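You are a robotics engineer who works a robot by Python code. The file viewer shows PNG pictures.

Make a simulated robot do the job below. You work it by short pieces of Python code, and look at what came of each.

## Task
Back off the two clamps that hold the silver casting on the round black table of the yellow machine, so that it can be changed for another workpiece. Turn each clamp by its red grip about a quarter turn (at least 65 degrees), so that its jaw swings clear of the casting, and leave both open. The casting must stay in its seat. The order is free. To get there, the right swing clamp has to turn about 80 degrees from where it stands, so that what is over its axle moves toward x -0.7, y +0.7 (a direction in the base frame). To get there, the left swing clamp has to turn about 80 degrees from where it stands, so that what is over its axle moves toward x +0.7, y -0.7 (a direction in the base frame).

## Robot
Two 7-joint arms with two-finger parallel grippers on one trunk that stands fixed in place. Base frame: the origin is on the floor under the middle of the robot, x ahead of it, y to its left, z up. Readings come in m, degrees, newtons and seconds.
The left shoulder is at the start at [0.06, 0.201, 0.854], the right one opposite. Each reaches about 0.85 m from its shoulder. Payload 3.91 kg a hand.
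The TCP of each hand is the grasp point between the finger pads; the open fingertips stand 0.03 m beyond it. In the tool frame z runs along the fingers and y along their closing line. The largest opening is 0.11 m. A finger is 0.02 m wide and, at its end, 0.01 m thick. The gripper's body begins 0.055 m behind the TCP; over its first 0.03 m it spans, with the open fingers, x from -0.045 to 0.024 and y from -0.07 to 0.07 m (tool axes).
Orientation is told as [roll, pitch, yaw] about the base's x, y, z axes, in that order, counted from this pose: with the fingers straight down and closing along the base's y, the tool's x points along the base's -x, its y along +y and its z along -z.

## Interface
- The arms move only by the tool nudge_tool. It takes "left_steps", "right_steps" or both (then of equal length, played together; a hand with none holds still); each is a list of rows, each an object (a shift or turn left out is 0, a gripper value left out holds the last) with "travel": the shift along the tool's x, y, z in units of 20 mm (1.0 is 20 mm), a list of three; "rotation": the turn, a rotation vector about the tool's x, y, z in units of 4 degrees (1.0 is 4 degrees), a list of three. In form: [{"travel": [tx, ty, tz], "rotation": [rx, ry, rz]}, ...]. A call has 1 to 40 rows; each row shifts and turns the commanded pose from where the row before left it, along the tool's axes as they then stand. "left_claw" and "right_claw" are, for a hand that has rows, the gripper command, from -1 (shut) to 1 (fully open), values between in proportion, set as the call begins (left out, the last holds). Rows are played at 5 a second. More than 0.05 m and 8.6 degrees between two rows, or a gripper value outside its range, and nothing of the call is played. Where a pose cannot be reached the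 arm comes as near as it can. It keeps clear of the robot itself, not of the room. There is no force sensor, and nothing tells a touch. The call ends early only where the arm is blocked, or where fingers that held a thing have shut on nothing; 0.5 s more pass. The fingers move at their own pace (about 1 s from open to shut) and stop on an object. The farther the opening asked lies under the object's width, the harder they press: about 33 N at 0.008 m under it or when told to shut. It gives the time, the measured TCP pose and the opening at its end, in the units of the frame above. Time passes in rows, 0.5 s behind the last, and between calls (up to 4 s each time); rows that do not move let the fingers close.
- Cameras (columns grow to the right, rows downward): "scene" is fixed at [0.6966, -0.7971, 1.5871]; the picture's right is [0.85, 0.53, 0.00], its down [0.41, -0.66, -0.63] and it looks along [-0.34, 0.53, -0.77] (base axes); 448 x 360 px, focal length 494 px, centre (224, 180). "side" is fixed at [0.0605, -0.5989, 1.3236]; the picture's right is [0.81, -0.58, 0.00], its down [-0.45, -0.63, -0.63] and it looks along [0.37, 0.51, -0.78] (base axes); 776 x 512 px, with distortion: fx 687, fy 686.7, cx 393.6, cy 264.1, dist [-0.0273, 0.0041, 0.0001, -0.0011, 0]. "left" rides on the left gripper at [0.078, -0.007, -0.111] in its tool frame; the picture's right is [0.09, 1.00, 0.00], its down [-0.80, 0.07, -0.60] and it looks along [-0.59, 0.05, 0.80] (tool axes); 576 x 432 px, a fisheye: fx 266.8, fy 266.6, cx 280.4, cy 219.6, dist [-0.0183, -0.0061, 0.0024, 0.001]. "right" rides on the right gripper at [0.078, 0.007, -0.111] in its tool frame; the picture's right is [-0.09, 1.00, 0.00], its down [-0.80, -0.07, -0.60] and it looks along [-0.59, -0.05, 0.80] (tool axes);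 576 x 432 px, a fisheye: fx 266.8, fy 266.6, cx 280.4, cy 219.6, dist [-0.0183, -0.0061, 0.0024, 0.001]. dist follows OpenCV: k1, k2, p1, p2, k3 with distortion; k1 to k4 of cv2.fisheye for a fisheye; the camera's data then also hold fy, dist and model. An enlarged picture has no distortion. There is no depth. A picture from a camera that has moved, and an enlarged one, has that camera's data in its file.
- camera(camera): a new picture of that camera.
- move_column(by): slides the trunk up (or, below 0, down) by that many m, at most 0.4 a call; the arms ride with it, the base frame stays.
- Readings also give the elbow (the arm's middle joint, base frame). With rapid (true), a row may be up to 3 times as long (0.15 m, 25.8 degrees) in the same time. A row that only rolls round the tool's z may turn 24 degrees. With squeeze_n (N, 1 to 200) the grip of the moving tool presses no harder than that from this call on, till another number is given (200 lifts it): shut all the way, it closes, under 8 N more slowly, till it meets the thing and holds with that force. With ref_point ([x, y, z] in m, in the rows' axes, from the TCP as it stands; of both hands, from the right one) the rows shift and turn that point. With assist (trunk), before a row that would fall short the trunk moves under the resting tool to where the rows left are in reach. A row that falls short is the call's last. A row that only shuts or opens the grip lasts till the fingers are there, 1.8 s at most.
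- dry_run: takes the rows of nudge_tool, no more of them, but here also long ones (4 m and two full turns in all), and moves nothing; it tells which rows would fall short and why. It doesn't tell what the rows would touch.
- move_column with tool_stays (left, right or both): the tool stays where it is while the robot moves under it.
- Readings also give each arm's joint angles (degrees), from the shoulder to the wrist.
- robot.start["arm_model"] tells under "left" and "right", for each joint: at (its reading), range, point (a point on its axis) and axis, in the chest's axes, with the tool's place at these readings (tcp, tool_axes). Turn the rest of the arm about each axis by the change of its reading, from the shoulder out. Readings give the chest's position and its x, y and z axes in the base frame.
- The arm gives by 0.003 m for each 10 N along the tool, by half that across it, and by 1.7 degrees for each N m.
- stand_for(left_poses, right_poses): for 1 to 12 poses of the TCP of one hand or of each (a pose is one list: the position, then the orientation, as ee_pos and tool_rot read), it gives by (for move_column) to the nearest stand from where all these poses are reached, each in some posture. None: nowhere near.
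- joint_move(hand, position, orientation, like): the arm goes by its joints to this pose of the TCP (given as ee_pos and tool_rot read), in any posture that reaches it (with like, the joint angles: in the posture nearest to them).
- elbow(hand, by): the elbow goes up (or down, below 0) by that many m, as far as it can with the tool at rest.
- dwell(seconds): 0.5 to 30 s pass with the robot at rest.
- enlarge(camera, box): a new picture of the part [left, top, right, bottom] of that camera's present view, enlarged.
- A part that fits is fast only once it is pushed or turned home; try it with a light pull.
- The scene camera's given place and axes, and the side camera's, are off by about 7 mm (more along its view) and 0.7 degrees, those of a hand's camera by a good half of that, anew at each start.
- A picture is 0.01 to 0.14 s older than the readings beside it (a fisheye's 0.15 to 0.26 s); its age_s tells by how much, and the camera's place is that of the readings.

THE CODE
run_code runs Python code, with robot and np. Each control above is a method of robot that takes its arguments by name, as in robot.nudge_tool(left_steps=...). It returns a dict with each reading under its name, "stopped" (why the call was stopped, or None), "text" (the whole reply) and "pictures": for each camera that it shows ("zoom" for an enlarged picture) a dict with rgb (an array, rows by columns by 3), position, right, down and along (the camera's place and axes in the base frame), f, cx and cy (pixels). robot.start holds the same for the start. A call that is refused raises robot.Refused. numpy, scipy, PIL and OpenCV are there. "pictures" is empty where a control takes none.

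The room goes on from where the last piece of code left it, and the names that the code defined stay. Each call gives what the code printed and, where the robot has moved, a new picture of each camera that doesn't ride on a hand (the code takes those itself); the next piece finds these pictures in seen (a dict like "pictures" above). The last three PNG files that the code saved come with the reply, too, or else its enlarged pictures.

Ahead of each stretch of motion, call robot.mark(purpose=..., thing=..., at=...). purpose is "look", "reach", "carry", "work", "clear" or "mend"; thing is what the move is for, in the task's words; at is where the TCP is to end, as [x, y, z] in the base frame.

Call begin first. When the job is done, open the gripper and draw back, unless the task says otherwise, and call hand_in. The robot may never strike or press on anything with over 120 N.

Request:
begin()

```text
The code runs in /workdir/runs/start0.
clock: 0.0
left_ee_pos: [0.3028, -0.0544, 0.8193]
left_tool_rot: [0.0, 0.1, 0.1]
left_opening: 0.11
left_joint angles: [-60.4, 29.8, -12.3, 106.1, -8.0, 60.2, 53.8]
left_elbow: [0.1419, 0.1656, 1.1803]
right_ee_pos: [0.3128, -0.3633, 0.8837]
right_tool_rot: [0.1, 0.1, 0.1]
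right_opening: 0.1103
right_joint angles: [13.5, -7.7, -1.8, 108.5, -20.3, 74.6, -10.6]
right_elbow: [0.0129, -0.3041, 1.1703]
trunk travel left (down, up): [-0.298, 0.292]
chest position: [0.0006, -0.0005, 0.8542]
chest axes: [[1.0, 0.0, -0.001], [0.0, 1.0, 0.0009], [0.001, -0.0009, 1.0]]
at 0 s; pictures: scene, side
```

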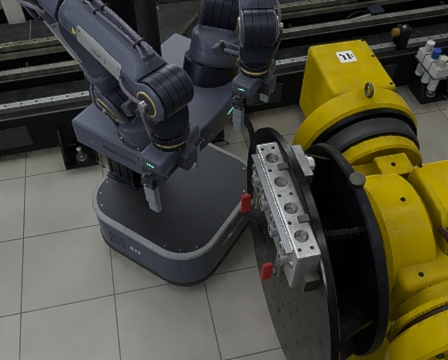

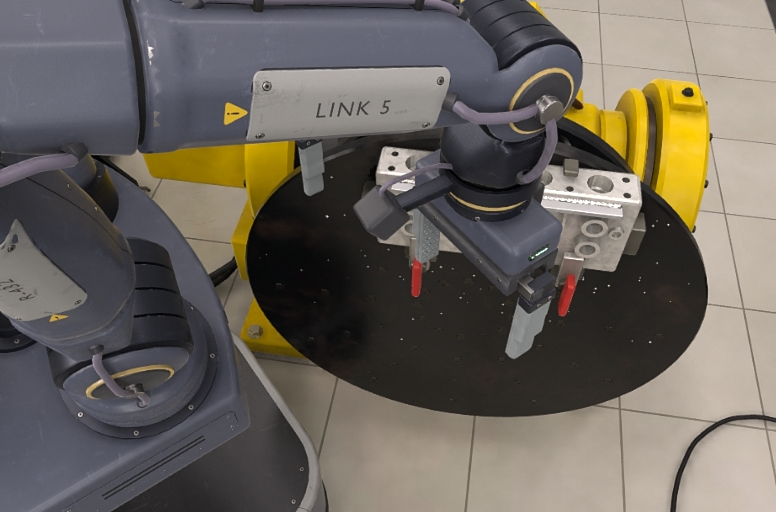

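```python
import numpy as np, cv2
from PIL import Image
print(robot.start.keys())
print(robot.start['arm_model'])
for k,v in robot.start['pictures'].items():
    print(k,{a:b for a,b in v.items() if a!='rgb'})
r=robot.camera(camera='left'); L0=r['pictures']['left']; print(r['text'])
r=robot.camera(camera='right'); R0=r['pictures']['right']; print(r['text'])
print({a:b for a,b in L0.items() if a!='rgb'})
Image.fromarray(L0['rgb']).save('L0.png');Image.fromarray(R0['rgb']).save('R0.png')
```

```text
dict_keys(['stopped', 'text', 'clock', 'left_ee_pos', 'left_tool_rot', 'left_opening', 'left_joint angles', 'left_elbow', 'right_ee_pos', 'right_tool_rot', 'right_opening', 'right_joint angles', 'right_elbow', 'trunk travel left (down, up)', 'chest position', 'chest axes', 'pictures', 'arm_model'])
{'left': {'at': [-60.37, 29.8, -12.33, 106.08, -8.03, 60.19, 53.75], 'range': [[-129.0, 129.0], [-84.0, 118.0], [-147.0, 147.0], [2.0, 152.0], [-164.0, 164.0], [-115.0, 115.0], [-172.0, 172.0]], 'point': [[0.0593, 0.1469, -0.151], [0.0592, 0.2022, 0.0001], [0.084, 0.1913, 0.0978], [0.1419, 0.1659, 0.3258], [0.1932, 0.096, 0.2763], [0.3021, -0.0526, 0.1711], [0.3022, -0.0527, 0.1011]], 'axis': [[-0.0009, 0.3438, 0.9391], [0.8694, 0.4643, -0.1691], [-0.2448, 0.1074, -0.9636], [0.7577, 0.6413, -0.121], [-0.5135, 0.7003, 0.4959], [0.8065, 0.5912, 0.0002], [-0.001, 0.001, 1.0]], 'slides': [False, False, False, False, False, False, False], 'tcp': [0.3023, -0.0528, -0.0339], 'tool_axes': [[-1.0, 0.0, -0.001], [0.0, 1.0, -0.001], [0.001, -0.001, -1.0]]}, 'right': {'at': [13.49, -7.68, -1.82, 108.52, -20.31, 74.62, -10.65], 'range': [[-129.0, 129.0], [-84.0, 118.0], [-147.0, 147.0], [2.0, 152.0], [-164.0, 164.0], [-115.0, 115.0], [-172.0, 172.0]], 'point': [[0.0593, -0.1456, -0.1508], [0.0592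, -0.2006, 0.0005], [0.0459, -0.232, 0.096], [0.0149, -0.3053, 0.3188], [0.1096, -0.3231, 0.2924], [0.3107, -0.3609, 0.2364], [0.3107, -0.361, 0.1664]], 'axis': [[0.0009, 0.342, -0.9397], [0.233, 0.9138, 0.3328], [-0.1309, -0.3096, 0.9418], [0.2635, 0.9049, 0.3342], [0.9478, -0.1784, -0.2642], [0.1848, 0.9828, -0.0007], [0.0009, -0.0009, -1.0]], 'slides': [False, False, False, False, False, False, False], 'tcp': [0.3109, -0.3611, 0.0314], 'tool_axes': [[-1.0, 0.0, -0.0009], [0.0, 1.0, -0.0009], [0.0009, -0.0009, -1.0]]}}
scene {'position': array([ 0.6966, -0.7971,  1.5871]), 'right': array([0.8459, 0.5333, 0.    ]), 'down': array([ 0.4133, -0.6555, -0.632 ]), 'along': array([-0.3371,  0.5346, -0.7749]), 'f': 494.5, 'cx': 224.0, 'cy': 180.0, 'age_s': 0.112}
right {'position': array([ 0.2334, -0.3552,  0.9945]), 'right': array([0.088 , 0.9961, 0.0012]), 'down': array([ 0.8014, -0.0715,  0.594 ]), 'along': array([ 0.5917, -0.0513, -0.8045]), 'f': 266.8, 'cx': 280.4, 'cy': 219.6, 'fy': 266.6, 'dist': array([-0.0183, -0.0061,  0.0024,  0.001 ]), 'model': 'fisheye', 'age_s': 0.182}
left {'position': array([ 0.2256, -0.0615,  0.9302]), 'right': array([-8.810e-02,  9.961e-01, -2.000e-04]), 'down': array([0.8021, 0.0711, 0.5929]), 'along': array([ 0.5907,  0.0521, -0.8052]), 'f': 266.8, 'cx': 280.4, 'cy': 219.6, 'fy': 266.6, 'dist': array([-0.0183, -0.0061,  0.0024,  0.001 ]), 'model': 'fisheye', 'age_s': 0.179}
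side {'position': array([ 0.0605, -0.5989,  1.3236]), 'right': array([ 0.813 , -0.5823,  0.    ]), 'down': array([-0.4533, -0.6328, -0.6277]), 'along': array([ 0.3655,  0.5103, -0.7784]), 'f': 687.0, 'cx': 393.6, 'cy': 264.1, 'fy': 686.7, 'dist': array([-0.0273,  0.0041,  0.0001, -0.0011,  0.    ]), 'model': 'radial', 'age_s': 0.13}
taken
taken
{'position': array([ 0.2256, -0.0615,  0.9302]), 'right': array([-8.810e-02,  9.961e-01, -2.000e-04]), 'down': array([0.8021, 0.0711, 0.5929]), 'along': array([ 0.5907,  0.0521, -0.8052]), 'f': 266.8, 'cx': 280.4, 'cy': 219.6, 'fy': 266.6, 'dist': array([-0.0183, -0.0061,  0.0024,  0.001 ]), 'model': 'fisheye', 'age_s': 0.179}
at 0 s; pictures: L0.png, R0.png
```

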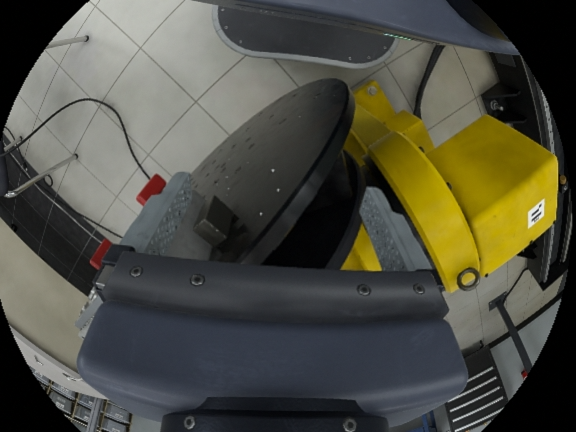

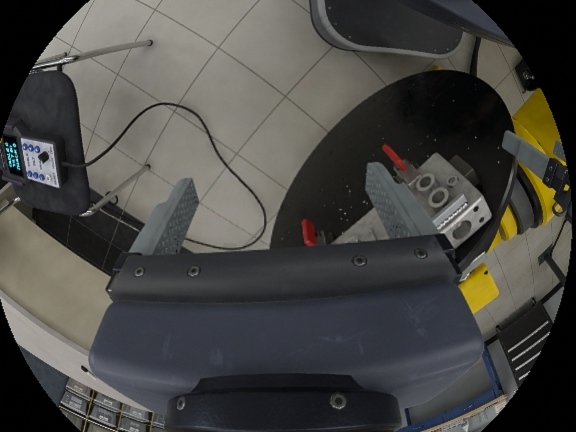

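```python
r=robot.enlarge(camera='scene',box=[215,130,345,300]); Z1=r['pictures']['zoom']; print(r['text']); print({a:b for a,b in Z1.items() if a!='rgb'},Z1['rgb'].shape)
r=robot.enlarge(camera='side',box=[360,130,660,330]); Z2=r['pictures']['zoom']; print({a:b for a,b in Z2.items() if a!='rgb'},Z2['rgb'].shape)
```

```text
2.12 times; it has an f, cx and cy of its own
{'position': array([ 0.6966, -0.7971,  1.5871]), 'right': array([0.8459, 0.5333, 0.    ]), 'down': array([ 0.4133, -0.6555, -0.632 ]), 'along': array([-0.3371,  0.5346, -0.7749]), 'f': 1047.3, 'cx': 105.4, 'cy': 105.9, 'age_s': 0.112} (360, 448, 3)
{'position': array([ 0.0605, -0.5989,  1.3236]), 'right': array([ 0.813 , -0.5823,  0.    ]), 'down': array([-0.4533, -0.6328, -0.6277]), 'along': array([ 0.3655,  0.5103, -0.7784]), 'f': 1751.9, 'cx': 88.7, 'cy': 344.1, 'age_s': 0.13} (513, 776, 3)
at 0 s; pictures: 004_zoom.png, 005_zoom.png
```

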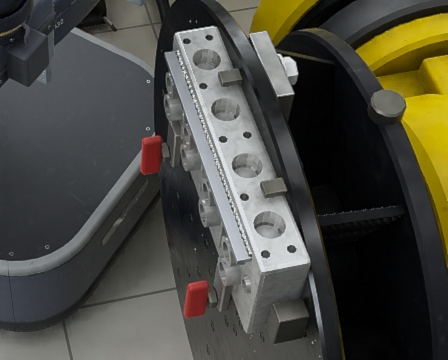

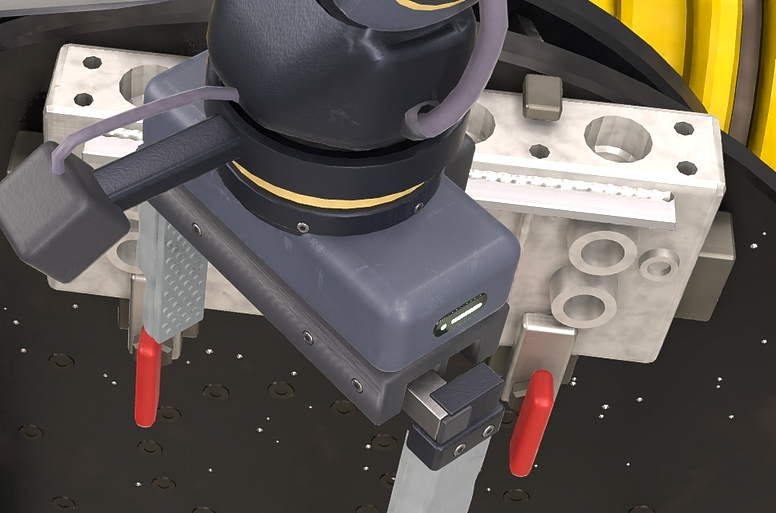

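```python
def zoom(cam,box):
    r=robot.enlarge(camera=cam,box=box); Z=r['pictures']['zoom']; print(cam,box,r['text'],Z['f'],Z['cx'],Z['cy'],Z['rgb'].shape); return Z
def sv(Z,n,s=1):
    im=Image.fromarray(Z['rgb']); im=im.resize((int(im.width*s),int(im.height*s)),Image.BICUBIC); im.save(n)
sideR=zoom('side',[510,240,640,326]); sideL=zoom('side',[355,225,485,311])
scL=zoom('scene',[215,172,290,232]); scR=zoom('scene',[238,238,313,298])
sv(sideR,'a.png');sv(sideL,'b.png')
Image.fromarray(np.hstack([scL['rgb'],scR['rgb']])).resize((1792,720),Image.BICUBIC).save('c.png')
```

```text
side [510, 240, 640, 326] 5.92 times; it has an f, cx and cy of its own 4067.7 -690.2 144.0 (513, 776, 3)
side [355, 225, 485, 311] 5.96 times; it has an f, cx and cy of its own 4094.8 230.2 233.3 (513, 776, 3)
scene [215, 172, 290, 232] 5.97 times; it has an f, cx and cy of its own 2954.1 53.8 48.6 (360, 448, 3)
scene [238, 238, 313, 298] 5.97 times; it has an f, cx and cy of its own 2954.1 -83.6 -345.7 (360, 448, 3)
at 0 s; pictures: a.png, b.png, c.png
```

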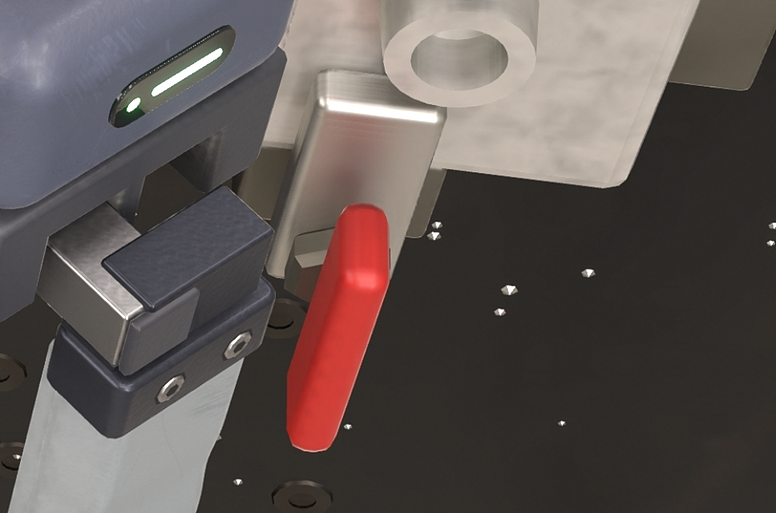

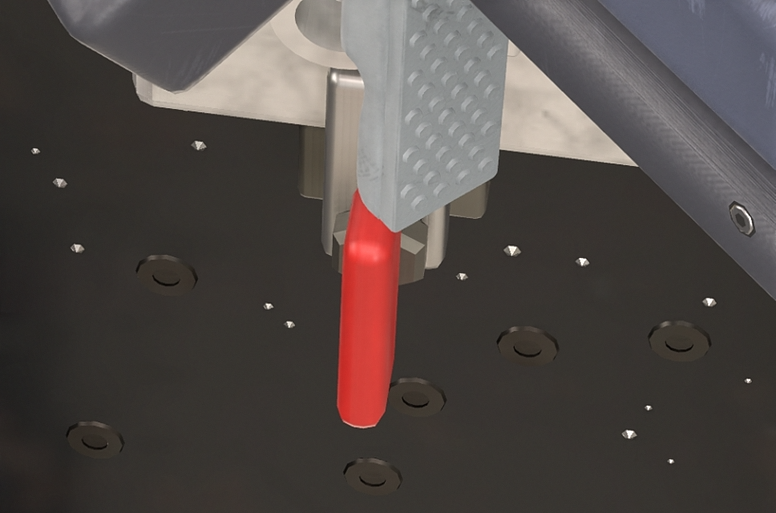

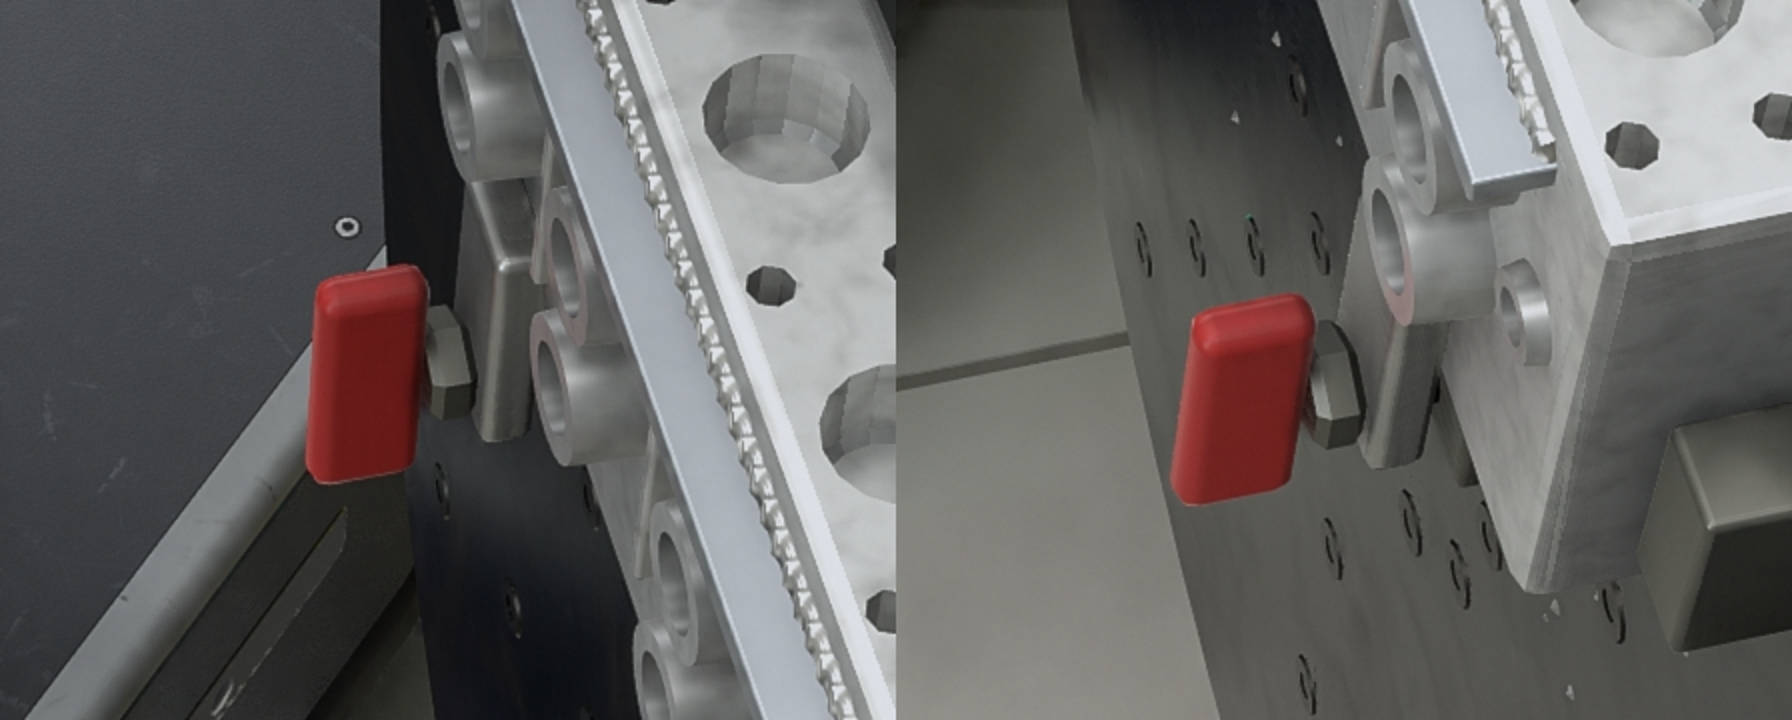

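```python
rL=zoom('right',[365,130,461,202]); rR=zoom('right',[275,200,371,272]); lL=zoom('left',[75,160,225,272])
sv(rL,'a.png',1.5);sv(rR,'b.png',1.5);sv(lL,'c.png',1.5)
for Z in (rL,rR,lL): print({a:b for a,b in Z.items() if a!='rgb'})
```

```text
right [365, 130, 461, 202] 4.06 times; it has an f, cx and cy of its own 1084.5 -357.2 556.5 (576, 576, 3)
right [275, 200, 371, 272] 5.68 times; it has an f, cx and cy of its own 1516.6 31.0 188.3 (576, 576, 3)
left [75, 160, 225, 272] 2.69 times; it has an f, cx and cy of its own 716.7 727.0 301.1 (576, 576, 3)
{'position': array([ 0.2334, -0.3552,  0.9945]), 'right': array([0.088 , 0.9961, 0.0012]), 'down': array([ 0.8014, -0.0715,  0.594 ]), 'along': array([ 0.5917, -0.0513, -0.8045]), 'f': 1084.5, 'cx': -357.2, 'cy': 556.5, 'age_s': 0.182}
{'position': array([ 0.2334, -0.3552,  0.9945]), 'right': array([0.088 , 0.9961, 0.0012]), 'down': array([ 0.8014, -0.0715,  0.594 ]), 'along': array([ 0.5917, -0.0513, -0.8045]), 'f': 1516.6, 'cx': 31.0, 'cy': 188.3, 'age_s': 0.182}
{'position': array([ 0.2256, -0.0615,  0.9302]), 'right': array([-8.810e-02,  9.961e-01, -2.000e-04]), 'down': array([0.8021, 0.0711, 0.5929]), 'along': array([ 0.5907,  0.0521, -0.8052]), 'f': 716.7, 'cx': 727.0, 'cy': 301.1, 'age_s': 0.179}
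at 0 s; pictures: a.png, b.png, c.png
```

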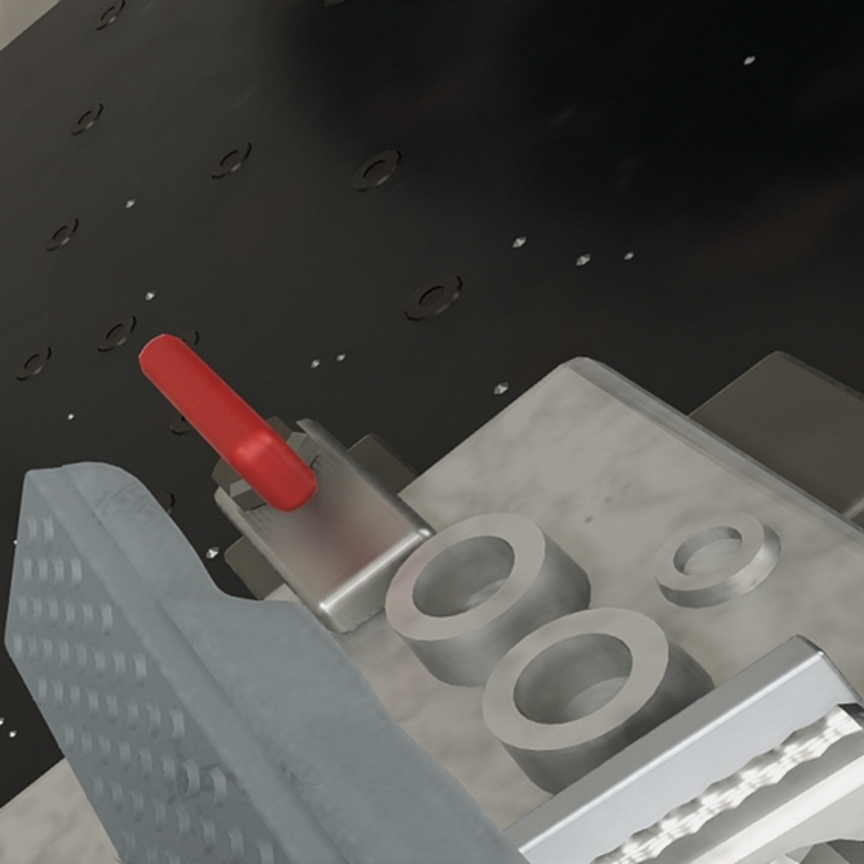

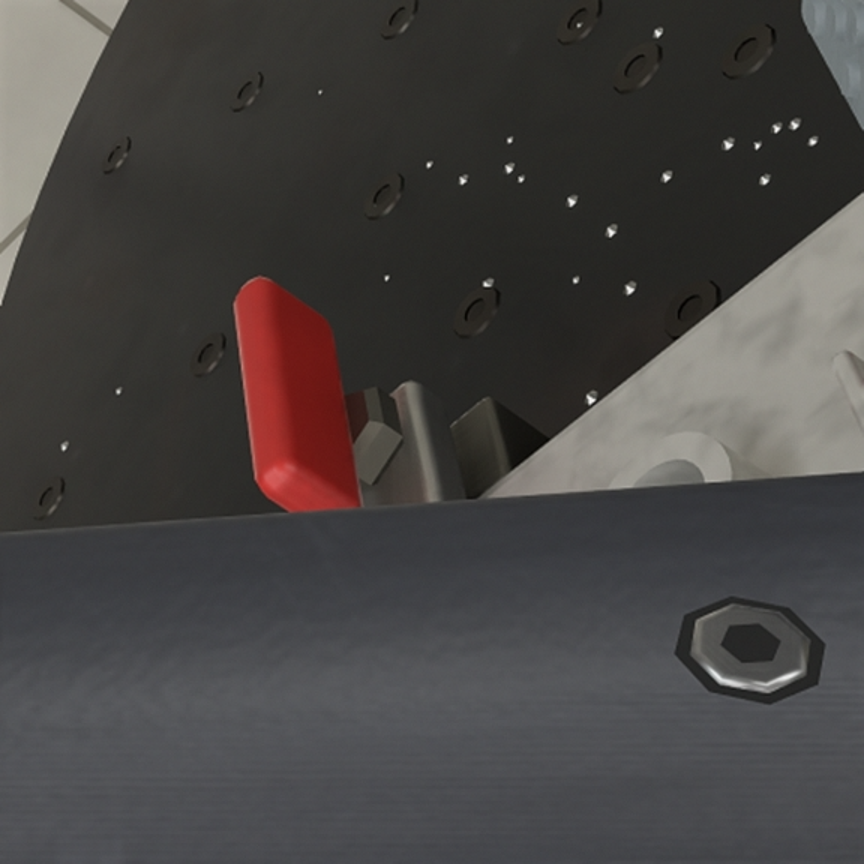

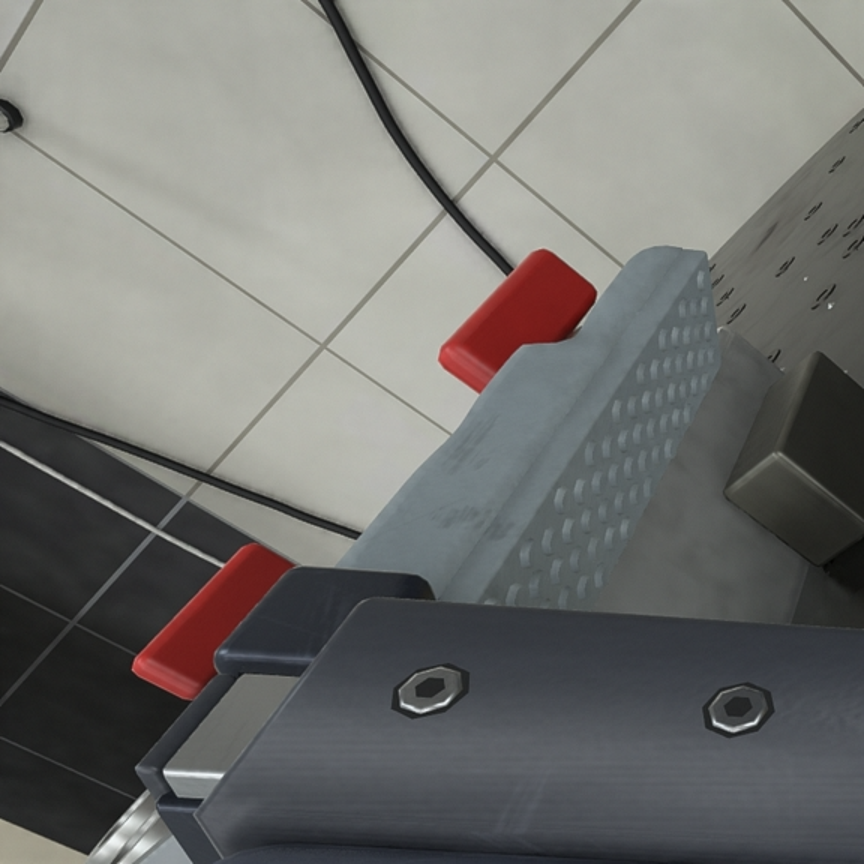

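```python
def ray(Z,u,v):
    d=Z['along']+Z['right']*(u-Z['cx'])/Z['f']+Z['down']*(v-Z['cy'])/Z['f']; return np.array(Z['position']),d/np.linalg.norm(d)
def proj(Z,P):
    q=np.atleast_2d(P)-Z['position']; z=q@Z['along']; return np.stack([Z['cx']+Z['f']*(q@Z['right'])/z,Z['cy']+Z['f']*(q@Z['down'])/z],1)
def tri(obs):
    A=np.zeros((3,3));b=np.zeros(3);rs=[]
    for Z,u,v,s in obs:
        o,d=ray(Z,u/s,v/s); M=np.eye(3)-np.outer(d,d); A+=M;b+=M@o; rs.append((o,M))
    p=np.linalg.solve(A,b); return p,[round(1000*np.linalg.norm(M@(p-o)),1) for o,M in rs]
np.set_printoptions(precision=4,suppress=True)
OB={'Lt':[(sideL,367,250,1),(scL,328,291,2),(rL,252,447,1.5),(lL,445,358,1.5)],
'Lb':[(sideL,361,424,1),(scL,320,478,2),(rL,155,345,1.5),(lL,538,253,1.5)],
'Rt':[(sideR,364,277,1),(scR,1203-896,325,2),(rR,277,475,1.5),(lL,138,665,1.5)],
'Rb':[(sideR,310,446,1),(scR,1185-896,497,2),(rR,252,283,1.5),(lL,247,547,1.5)],
'c1':[(Z1,186,41,1),(Z2,92,63,1)],
'h1':[(Z1,265,255,1),(Z2,687,168,1)],
'h2':[(Z1,291,249,1),(Z2,684,128,1)],
'h3':[(Z1,187,41,1),(Z2,83,100,1)],
'h4':[(Z1,209,37,1),(Z2,92,63,1)],
}
del OB['c1']
for k,o in OB.items(): print(k,*tri(o))
```

```text
Lt [ 0.3736 -0.2096  0.702 ] [np.float64(1.8), np.float64(4.6), np.float64(6.5), np.float64(4.6)]
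Lb [ 0.3739 -0.21    0.6445] [np.float64(1.8), np.float64(3.4), np.float64(5.1), np.float64(3.9)]
Rt [ 0.4983 -0.3343  0.7007] [np.float64(0.4), np.float64(3.0), np.float64(5.0), np.float64(3.1)]
Rb [ 0.4989 -0.3354  0.6444] [np.float64(0.6), np.float64(2.1), np.float64(4.6), np.float64(3.2)]
h1 [ 0.5614 -0.3252  0.804 ] [np.float64(1.1), np.float64(1.1)]
h2 [ 0.5779 -0.3083  0.8045] [np.float64(1.2), np.float64(1.2)]
h3 [ 0.3816 -0.1443  0.8044] [np.float64(2.6), np.float64(2.6)]
h4 [ 0.398  -0.1281  0.805 ] [np.float64(2.6), np.float64(2.6)]
at 0 s; pictures: none, as the robot has not moved
```

```python
from scipy.spatial.transform import Rotation as Rot, Slerp
from scipy.optimize import least_squares
def redmask(Z):
    a=Z['rgb'].astype(float); return ((a[...,0]>1.5*a[...,1])&(a[...,0]>1.5*a[...,2])&(a[...,0]>60)).astype(np.uint8)
def contour(Z,near):
    cs,_=cv2.findContours(cv2.morphologyEx(redmask(Z),cv2.MORPH_OPEN,np.ones((3,3))),cv2.RETR_EXTERNAL,cv2.CHAIN_APPROX_NONE)
    cs=[c[:,0].astype(float) for c in cs if len(c)>60]; uv=proj(Z,near)[0]
    c=min(cs,key=lambda c:np.linalg.norm(c.mean(0)-uv)); return c[np.linspace(0,len(c)-1,70).astype(int)]
def frame(yaw,ang):
    n=np.array([np.cos(yaw),np.sin(yaw),0]); up=Rot.from_rotvec(n*ang).apply([0,0,1.]); return np.stack([n,np.cross(up,n),up],1)
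def sil_res(Z,c,dcam,C,F,h,rad):
    B=np.stack([Z['right'],Z['down'],Z['along']],1)
    d=np.c_[(c[:,0]-Z['cx'])/Z['f'],(c[:,1]-Z['cy'])/Z['f'],np.ones(len(c))]; d/=np.linalg.norm(d,axis=1)[:,None]
    d=Rot.from_rotvec(dcam[3:]).apply(d)@B.T; o=Z['position']+B@dcam[:3]
    o=(o-C)@F; d=d@F; t0=-(d@o); lo=t0-.06; hi=t0+.06
    def sd(t):
        q=np.abs(o+d*t[:,None])-(h-rad); return np.linalg.norm(np.maximum(q,0),axis=1)+np.minimum(q.max(1),0)-rad
    for _ in range(40):
        a=lo+(hi-lo)*.382;b=lo+(hi-lo)*.618; m=sd(a)<sd(b); hi=np.where(m,b,hi); lo=np.where(m,lo,a)
    return sd((lo+hi)/2)
n0=np.array([1,1,0])/2**.5
CL0=np.array([.3737,-.2098,.673])+.013*n0; CR0=np.array([.4986,-.335,.673])+.013*n0
views=[(sideL,0,0),(sideR,0,1),(scL,1,0),(scR,1,1),(rL,2,0),(rR,2,1),(lL,3,0),(lL,3,1)]
cons=[contour(Z,[CL0,CR0][g]) for Z,_,g in views]
sig=np.array([[.004,.004,.007,.007,.007,.007]]*2+[[.0023,.0023,.004,.004,.004,.004]]*2)
def res(x):
    C=[x[0:3],x[3:6]];h=x[6:9];rad=x[9];ang=x[10:12];dc=x[12:].reshape(4,6)
    t=C[1]-C[0]; yaw=np.arctan2(t[1],t[0])+np.pi/2; out=[]
    for (Z,ci,g),c in zip(views,cons):
        e=sil_res(Z,c,dc[ci],C[g],frame(yaw,ang[g]),h,rad)/SC
        out.append(np.where(e<0,-np.sqrt(np.log1p(e*e)),e)*0.5)
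    out.append((dc/sig).ravel()); return np.concatenate(out)
x=np.r_[CL0,CR0,.015,.006,.031,.004,0,0,np.zeros(24)]
for SC in (.002,.0005,.0002):
    s=least_squares(res,x,x_scale=np.r_[[.002]*10,.02,.02,sig.ravel()],max_nfev=25); x=s.x
    print(x[:6],2*x[6:9],x[9],np.degrees(x[10:12]))
print(x[12:].reshape(4,6)); t=x[3:6]-x[:3]; print(np.degrees(np.arctan2(t[1],t[0]))+90,np.linalg.norm(t))
```

```text
[ 0.3827 -0.2044  0.6684  0.5083 -0.3314  0.6688] [0.0187 0.0091 0.0548] -0.008948518521693587 [-0.3295  0.2659]
[ 0.3834 -0.2041  0.6687  0.5092 -0.3309  0.6687] [0.0194 0.0093 0.0546] -0.02655615326520847 [-0.2236  0.4287]
[ 0.3836 -0.2036  0.669   0.5095 -0.3301  0.6687] [0.0198 0.0096 0.0547] -153.13112206098117 [-0.0335  0.7047]
[[ 0.0026  0.0016  0.001   0.0025  0.0024  0.0053]
 [-0.0052 -0.0008  0.0007 -0.0083  0.0067 -0.0033]
 [ 0.0026  0.0027 -0.0001 -0.002   0.0023  0.0041]
 [-0.0007 -0.0021  0.0006  0.0032  0.0041 -0.0047]]
44.86879599935074 0.17842061518368205
at 0 s; pictures: none, as the robot has not moved
```

```python
def res2(x,keep=None,raw=False):
    C=[x[0:3],x[3:6]];h=x[6:9];rad=x[9];ang=x[10:12];dc=x[12:].reshape(4,6)
    t=C[1]-C[0]; yaw=np.arctan2(t[1],t[0])+np.pi/2; out=[]
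    for i,((Z,ci,g),c) in enumerate(zip(views,cons)):
        e=sil_res(Z,c,dc[ci],C[g],frame(yaw,ang[g]),h,rad)
        out.append(e if raw else e[keep[i]]/.0005)
    if raw: return out
    out.append((dc/sig).ravel()); return np.concatenate(out)
x[9]=.003; x[6:9]+=[.002,.001,.002]
keep=[np.ones(70,bool) for c in cons]
keep[0]=cons[0][:,1]>240
keep[5]=cons[5][:,1]<500/1.5
c=cons[6]*1.5; keep[6]=~((c[:,0]>478)&(c[:,1]>305)&(c[:,0]+c[:,1]>850))
c=cons[7]*1.5; keep[7]=~((c[:,0]+c[:,1]>835)&(c[:,0]>185))
lb=np.full(36,-np.inf);ub=-lb;lb[9]=.002;ub[9]=.005
for it in range(2):
    s=least_squares(res2,x,args=(keep,),bounds=(lb,ub),x_scale=np.r_[[.002]*10,.02,.02,sig.ravel()],max_nfev=25); x=s.x
    print(x[:6],2*x[6:9],x[9],np.degrees(x[10:12]))
    E=res2(x,raw=True); print([round(1000*e[k].std(),2) for e,k in zip(E,keep)])
    keep=[k&(e>-.0008) for e,k in zip(E,keep)]
print(x[12:].reshape(4,6)); t=x[3:6]-x[:3]; print(np.degrees(np.arctan2(t[1],t[0]))+90,np.linalg.norm(t))
X0=x.copy()
ims=[]
for (Z,ci,g),c,k in zip(views,cons,keep):
    im=Z['rgb'].copy()
    for p,kk in zip(c,k): cv2.circle(im,tuple(int(a) for a in p),2,(0,255,0) if kk else (0,0,255),-1)
    m=c.mean(0).astype(int); im=np.pad(im,((150,150),(150,150),(0,0))); ims.append(im[m[1]:m[1]+300,m[0]:m[0]+300])
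Image.fromarray(np.vstack([np.hstack(ims[:4]),np.hstack(ims[4:])])).save('a.png')
```

```text
[ 0.385  -0.2043  0.6668  0.5113 -0.3308  0.6666] [0.0207 0.01   0.0591] 0.003853085106449542 [-0.1298  0.1903]
[np.float64(0.12), np.float64(0.15), np.float64(0.38), np.float64(0.16), np.float64(0.17), np.float64(0.17), np.float64(0.11), np.float64(0.18)]
[ 0.385  -0.2044  0.6667  0.5112 -0.3309  0.6666] [0.0208 0.01   0.0591] 0.003896468682580197 [-0.1276  0.1944]
[np.float64(0.12), np.float64(0.15), np.float64(0.35), np.float64(0.16), np.float64(0.16), np.float64(0.17), np.float64(0.1), np.float64(0.18)]
[[ 0.0029  0.0019  0.0036  0.0013  0.0039  0.0036]
 [-0.0028 -0.0018  0.0002 -0.0112  0.0055  0.0003]
 [ 0.0014  0.0022  0.0003 -0.0036  0.0008  0.0063]
 [-0.0003 -0.0018 -0.0007  0.0047  0.0063 -0.0038]]
44.92408947777373 0.17872989626727032
at 0 s; pictures: a.png
```

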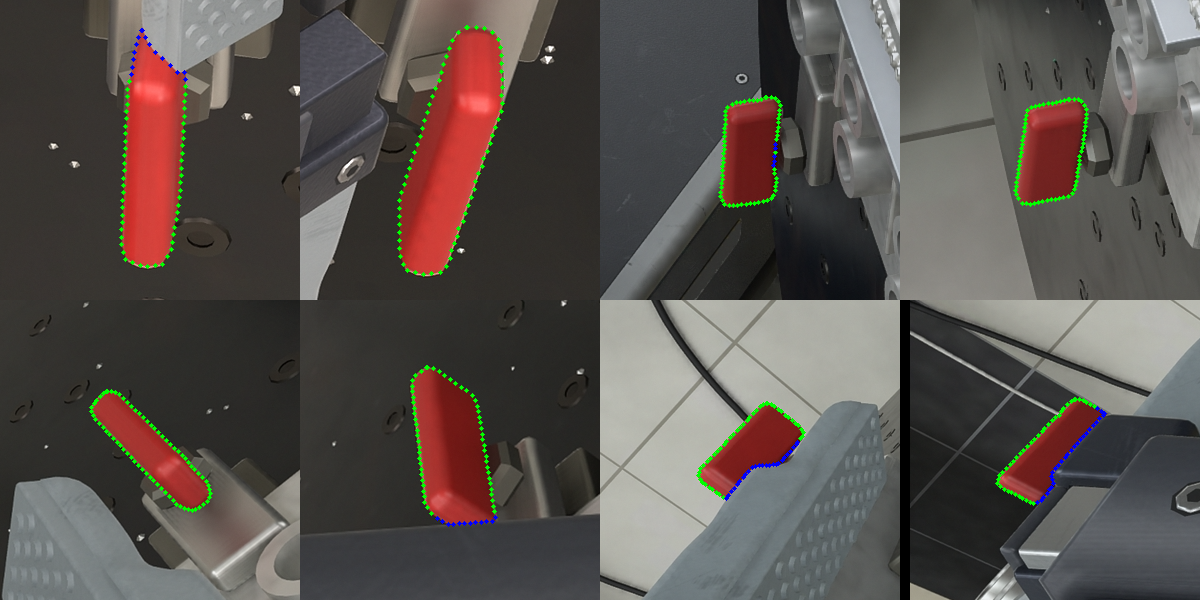

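```python
RZ=np.diag([-1.,1,-1])
def Rof(rpy): return Rot.from_euler('xyz',rpy,degrees=True).as_matrix()@RZ
def rpyof(R): return Rot.from_matrix(R@RZ.T).as_euler('xyz',degrees=True)
def rows_of(p,R,poses):
    rows=[]
    for q,Q in poses:
        rows.append({'travel':[float(a) for a in R.T@(q-p)/.02],'rotation':[float(a) for a in np.degrees(Rot.from_matrix(R.T@Q).as_rotvec())/4]}); p,R=q,Q
    return rows
def ease(N):
    t=np.arange(1,N+1)/N; return .4*t+.6*(3*t*t-2*t**3)
def bez(pts,s):
    pts=[np.array(p,float) for p in pts]
    while len(pts)>1: pts=[a*(1-s)+b*s for a,b in zip(pts,pts[1:])]
    return pts[0]
def seg(pts,Ra,Rb,N):
    sl=Slerp([0,1],Rot.from_matrix([Ra,Rb])); return [(bez(pts,s),sl(min(s,1)).as_matrix()) for s in ease(N)]
def roll(R,a): return R@Rot.from_rotvec([0,0,np.radians(a)]).as_matrix()
n=n0; Rg=np.stack([[0,0,-1.],np.cross(n,[0,0,-1.]),n],1); print(Rg,np.linalg.det(Rg))
CL,CR=X0[:3].copy(),X0[3:6].copy()
p0=np.array(robot.start['right_ee_pos']);R0m=Rof(robot.start['right_tool_rot'])
import warnings; warnings.filterwarnings('ignore')
for name,(A,aa,B,ab) in {'R first':(CR,-80,CL,80),'L first':(CL,80,CR,-80)}.items():
    gA=A-.0215*n;gB=B-.0215*n
    poses=[(gA-.055*n,Rg),(gA,Rg),(gA,roll(Rg,aa)),(gA-.05*n,roll(Rg,aa)),(gB-.05*n,Rg),(gB,Rg),(gB,roll(Rg,ab)),(gB-.07*n,roll(Rg,ab))]
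    r=robot.dry_run(right_steps=rows_of(p0,R0m,poses)); print(name,r['text']); print({k:v for k,v in r.items() if k not in('text','pictures')})
print(robot.stand_for(right_poses=[[float(a) for a in np.r_[p,rpyof(R)]] for p,R in poses])['text'])
```

```text
[[ 0.     -0.7071  0.7071]
 [ 0.      0.7071  0.7071]
 [-1.      0.      0.    ]] 0.9999999999999999
R first every row is in reach
{'stopped': None, 'every row is in reach': ''}
L first every row is in reach
{'stopped': None, 'every row is in reach': ''}
by: 0.0
at 0 s; pictures: scene, side
```

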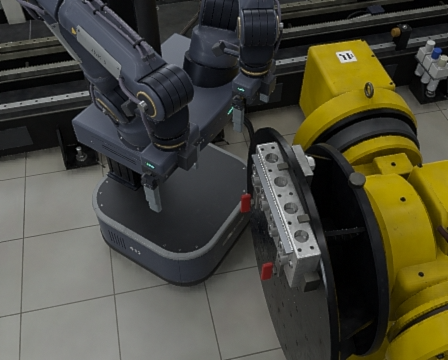

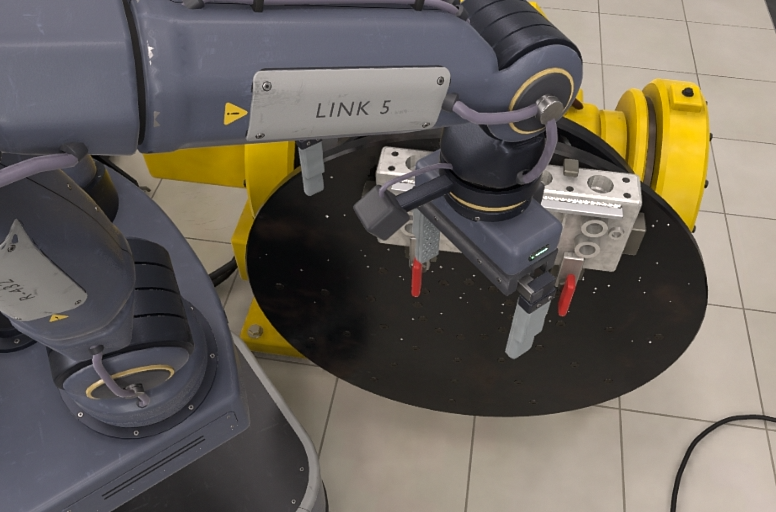

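```python
gL=CL-.0215*n; pre=gL-.045*n
poses=seg([p0,pre-.06*n+[0,0,.02],pre],R0m,Rg,18)
rows=rows_of(p0,R0m,poses)
d=robot.dry_run(right_steps=rows); print(d['text'])
if 'every row is in reach' in d['text']:
    robot.mark(purpose='reach',thing='red grip of the left swing clamp',at=[float(a) for a in gL])
    r=robot.nudge_tool(right_steps=rows,right_claw=-0.25); print(r['text'])
    cmd=poses[-1]
    H1=robot.camera(camera='right')['pictures']['right']; sv(H1,'a.png',1.5)
    H1z=zoom('right',[205,80,355,230]); sv(H1z,'b.png',1.5); rd1=r
```

```text
every row is in reach
clock: 5.3
left_ee_pos: [0.3027, -0.0544, 0.8196]
left_tool_rot: [0.1, 0.1, 0.1]
left_opening: 0.11
left_joint angles: [-60.3, 29.8, -12.3, 106.0, -8.0, 60.3, 53.7]
left_elbow: [0.1419, 0.1656, 1.1803]
right_ee_pos: [0.3376, -0.2494, 0.6667]
right_tool_rot: [-112.0, -89.9, 156.5]
right_opening: 0.0417
right_joint angles: [-65.7, -83.9, -120.0, 125.6, 7.0, 31.0, -136.0]
right_elbow: [-0.0768, -0.5008, 0.7845]
right joints allow a turn about the tool's z of: [350.0, -30.0]
trunk travel left (down, up): [-0.298, 0.292]
chest position: [0.0003, -0.0008, 0.8542]
chest axes: [[1.0, 0.0, -0.0006], [0.0, 1.0, 0.0013], [0.0006, -0.0013, 1.0]]
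right [205, 80, 355, 230] 3.35 times; it has an f, cx and cy of its own 892.5 289.7 538.3 (576, 576, 3)
at 5 s; pictures: scene, side, a.png, b.png
```

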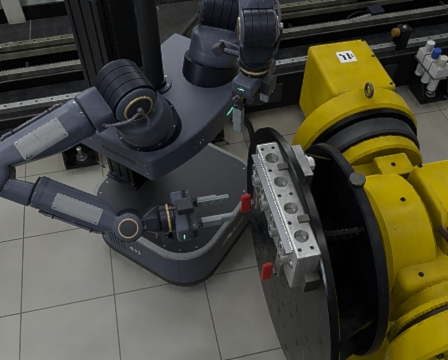

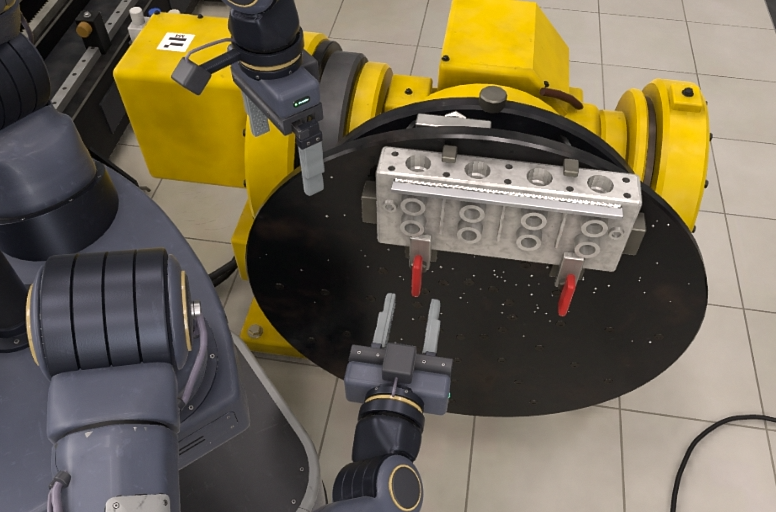

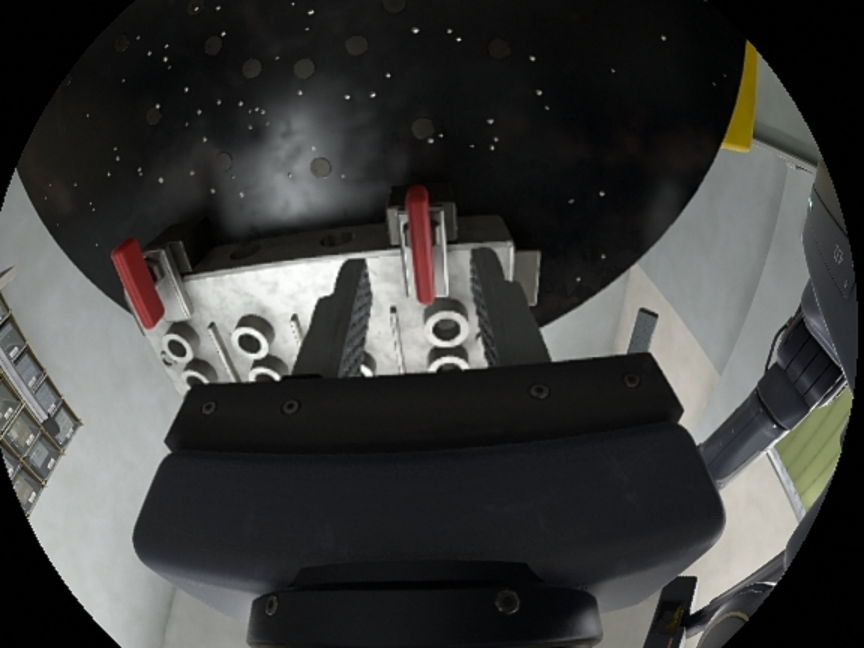

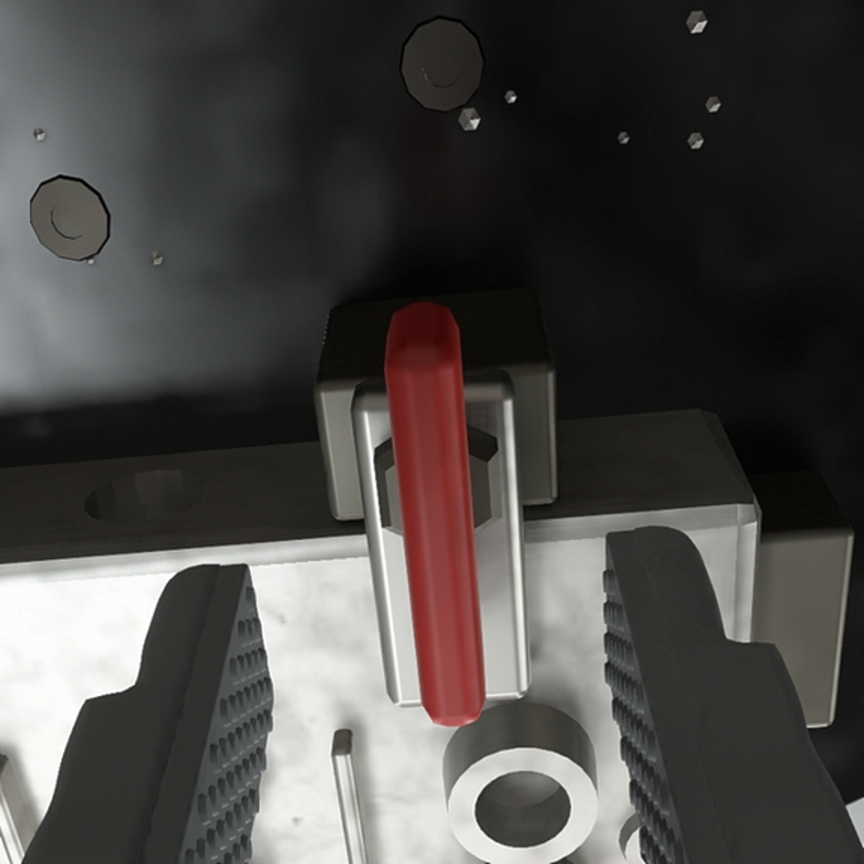

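```python
H1r=zoom('right',[55,145,145,235])
S1=zoom('side',[350,225,490,345]); C1=zoom('scene',[195,175,270,235]); S1R=zoom('side',[510,240,640,326]); S1all=zoom('side',[350,125,660,330])
sv(H1r,'a.png',1.5);sv(S1,'b.png',1.5);sv(C1,'c.png',2.5)
print({a:b for a,b in H1z.items() if a!='rgb'})
```

```text
right [55, 145, 145, 235] 3.32 times; it has an f, cx and cy of its own 885.7 1072.0 430.3 (576, 576, 3)
side [350, 225, 490, 345] 4.27 times; it has an f, cx and cy of its own 2933.0 274.9 167.0 (513, 776, 3)
scene [195, 175, 270, 235] 5.97 times; it has an f, cx and cy of its own 2954.1 173.2 30.7 (360, 448, 3)
side [510, 240, 640, 326] 5.92 times; it has an f, cx and cy of its own 4067.7 -690.2 144.0 (513, 776, 3)
side [350, 125, 660, 330] 2.49 times; it has an f, cx and cy of its own 1709.0 108.6 348.1 (513, 776, 3)
{'position': array([ 0.253 , -0.3222,  0.5874]), 'right': array([-0.7003,  0.7086,  0.0866]), 'down': array([-0.3734, -0.467 ,  0.8015]), 'along': array([0.6084, 0.529 , 0.5916]), 'f': 892.5, 'cx': 289.7, 'cy': 538.3, 'age_s': 0.156}
at 5 s; pictures: a.png, b.png, c.png
```

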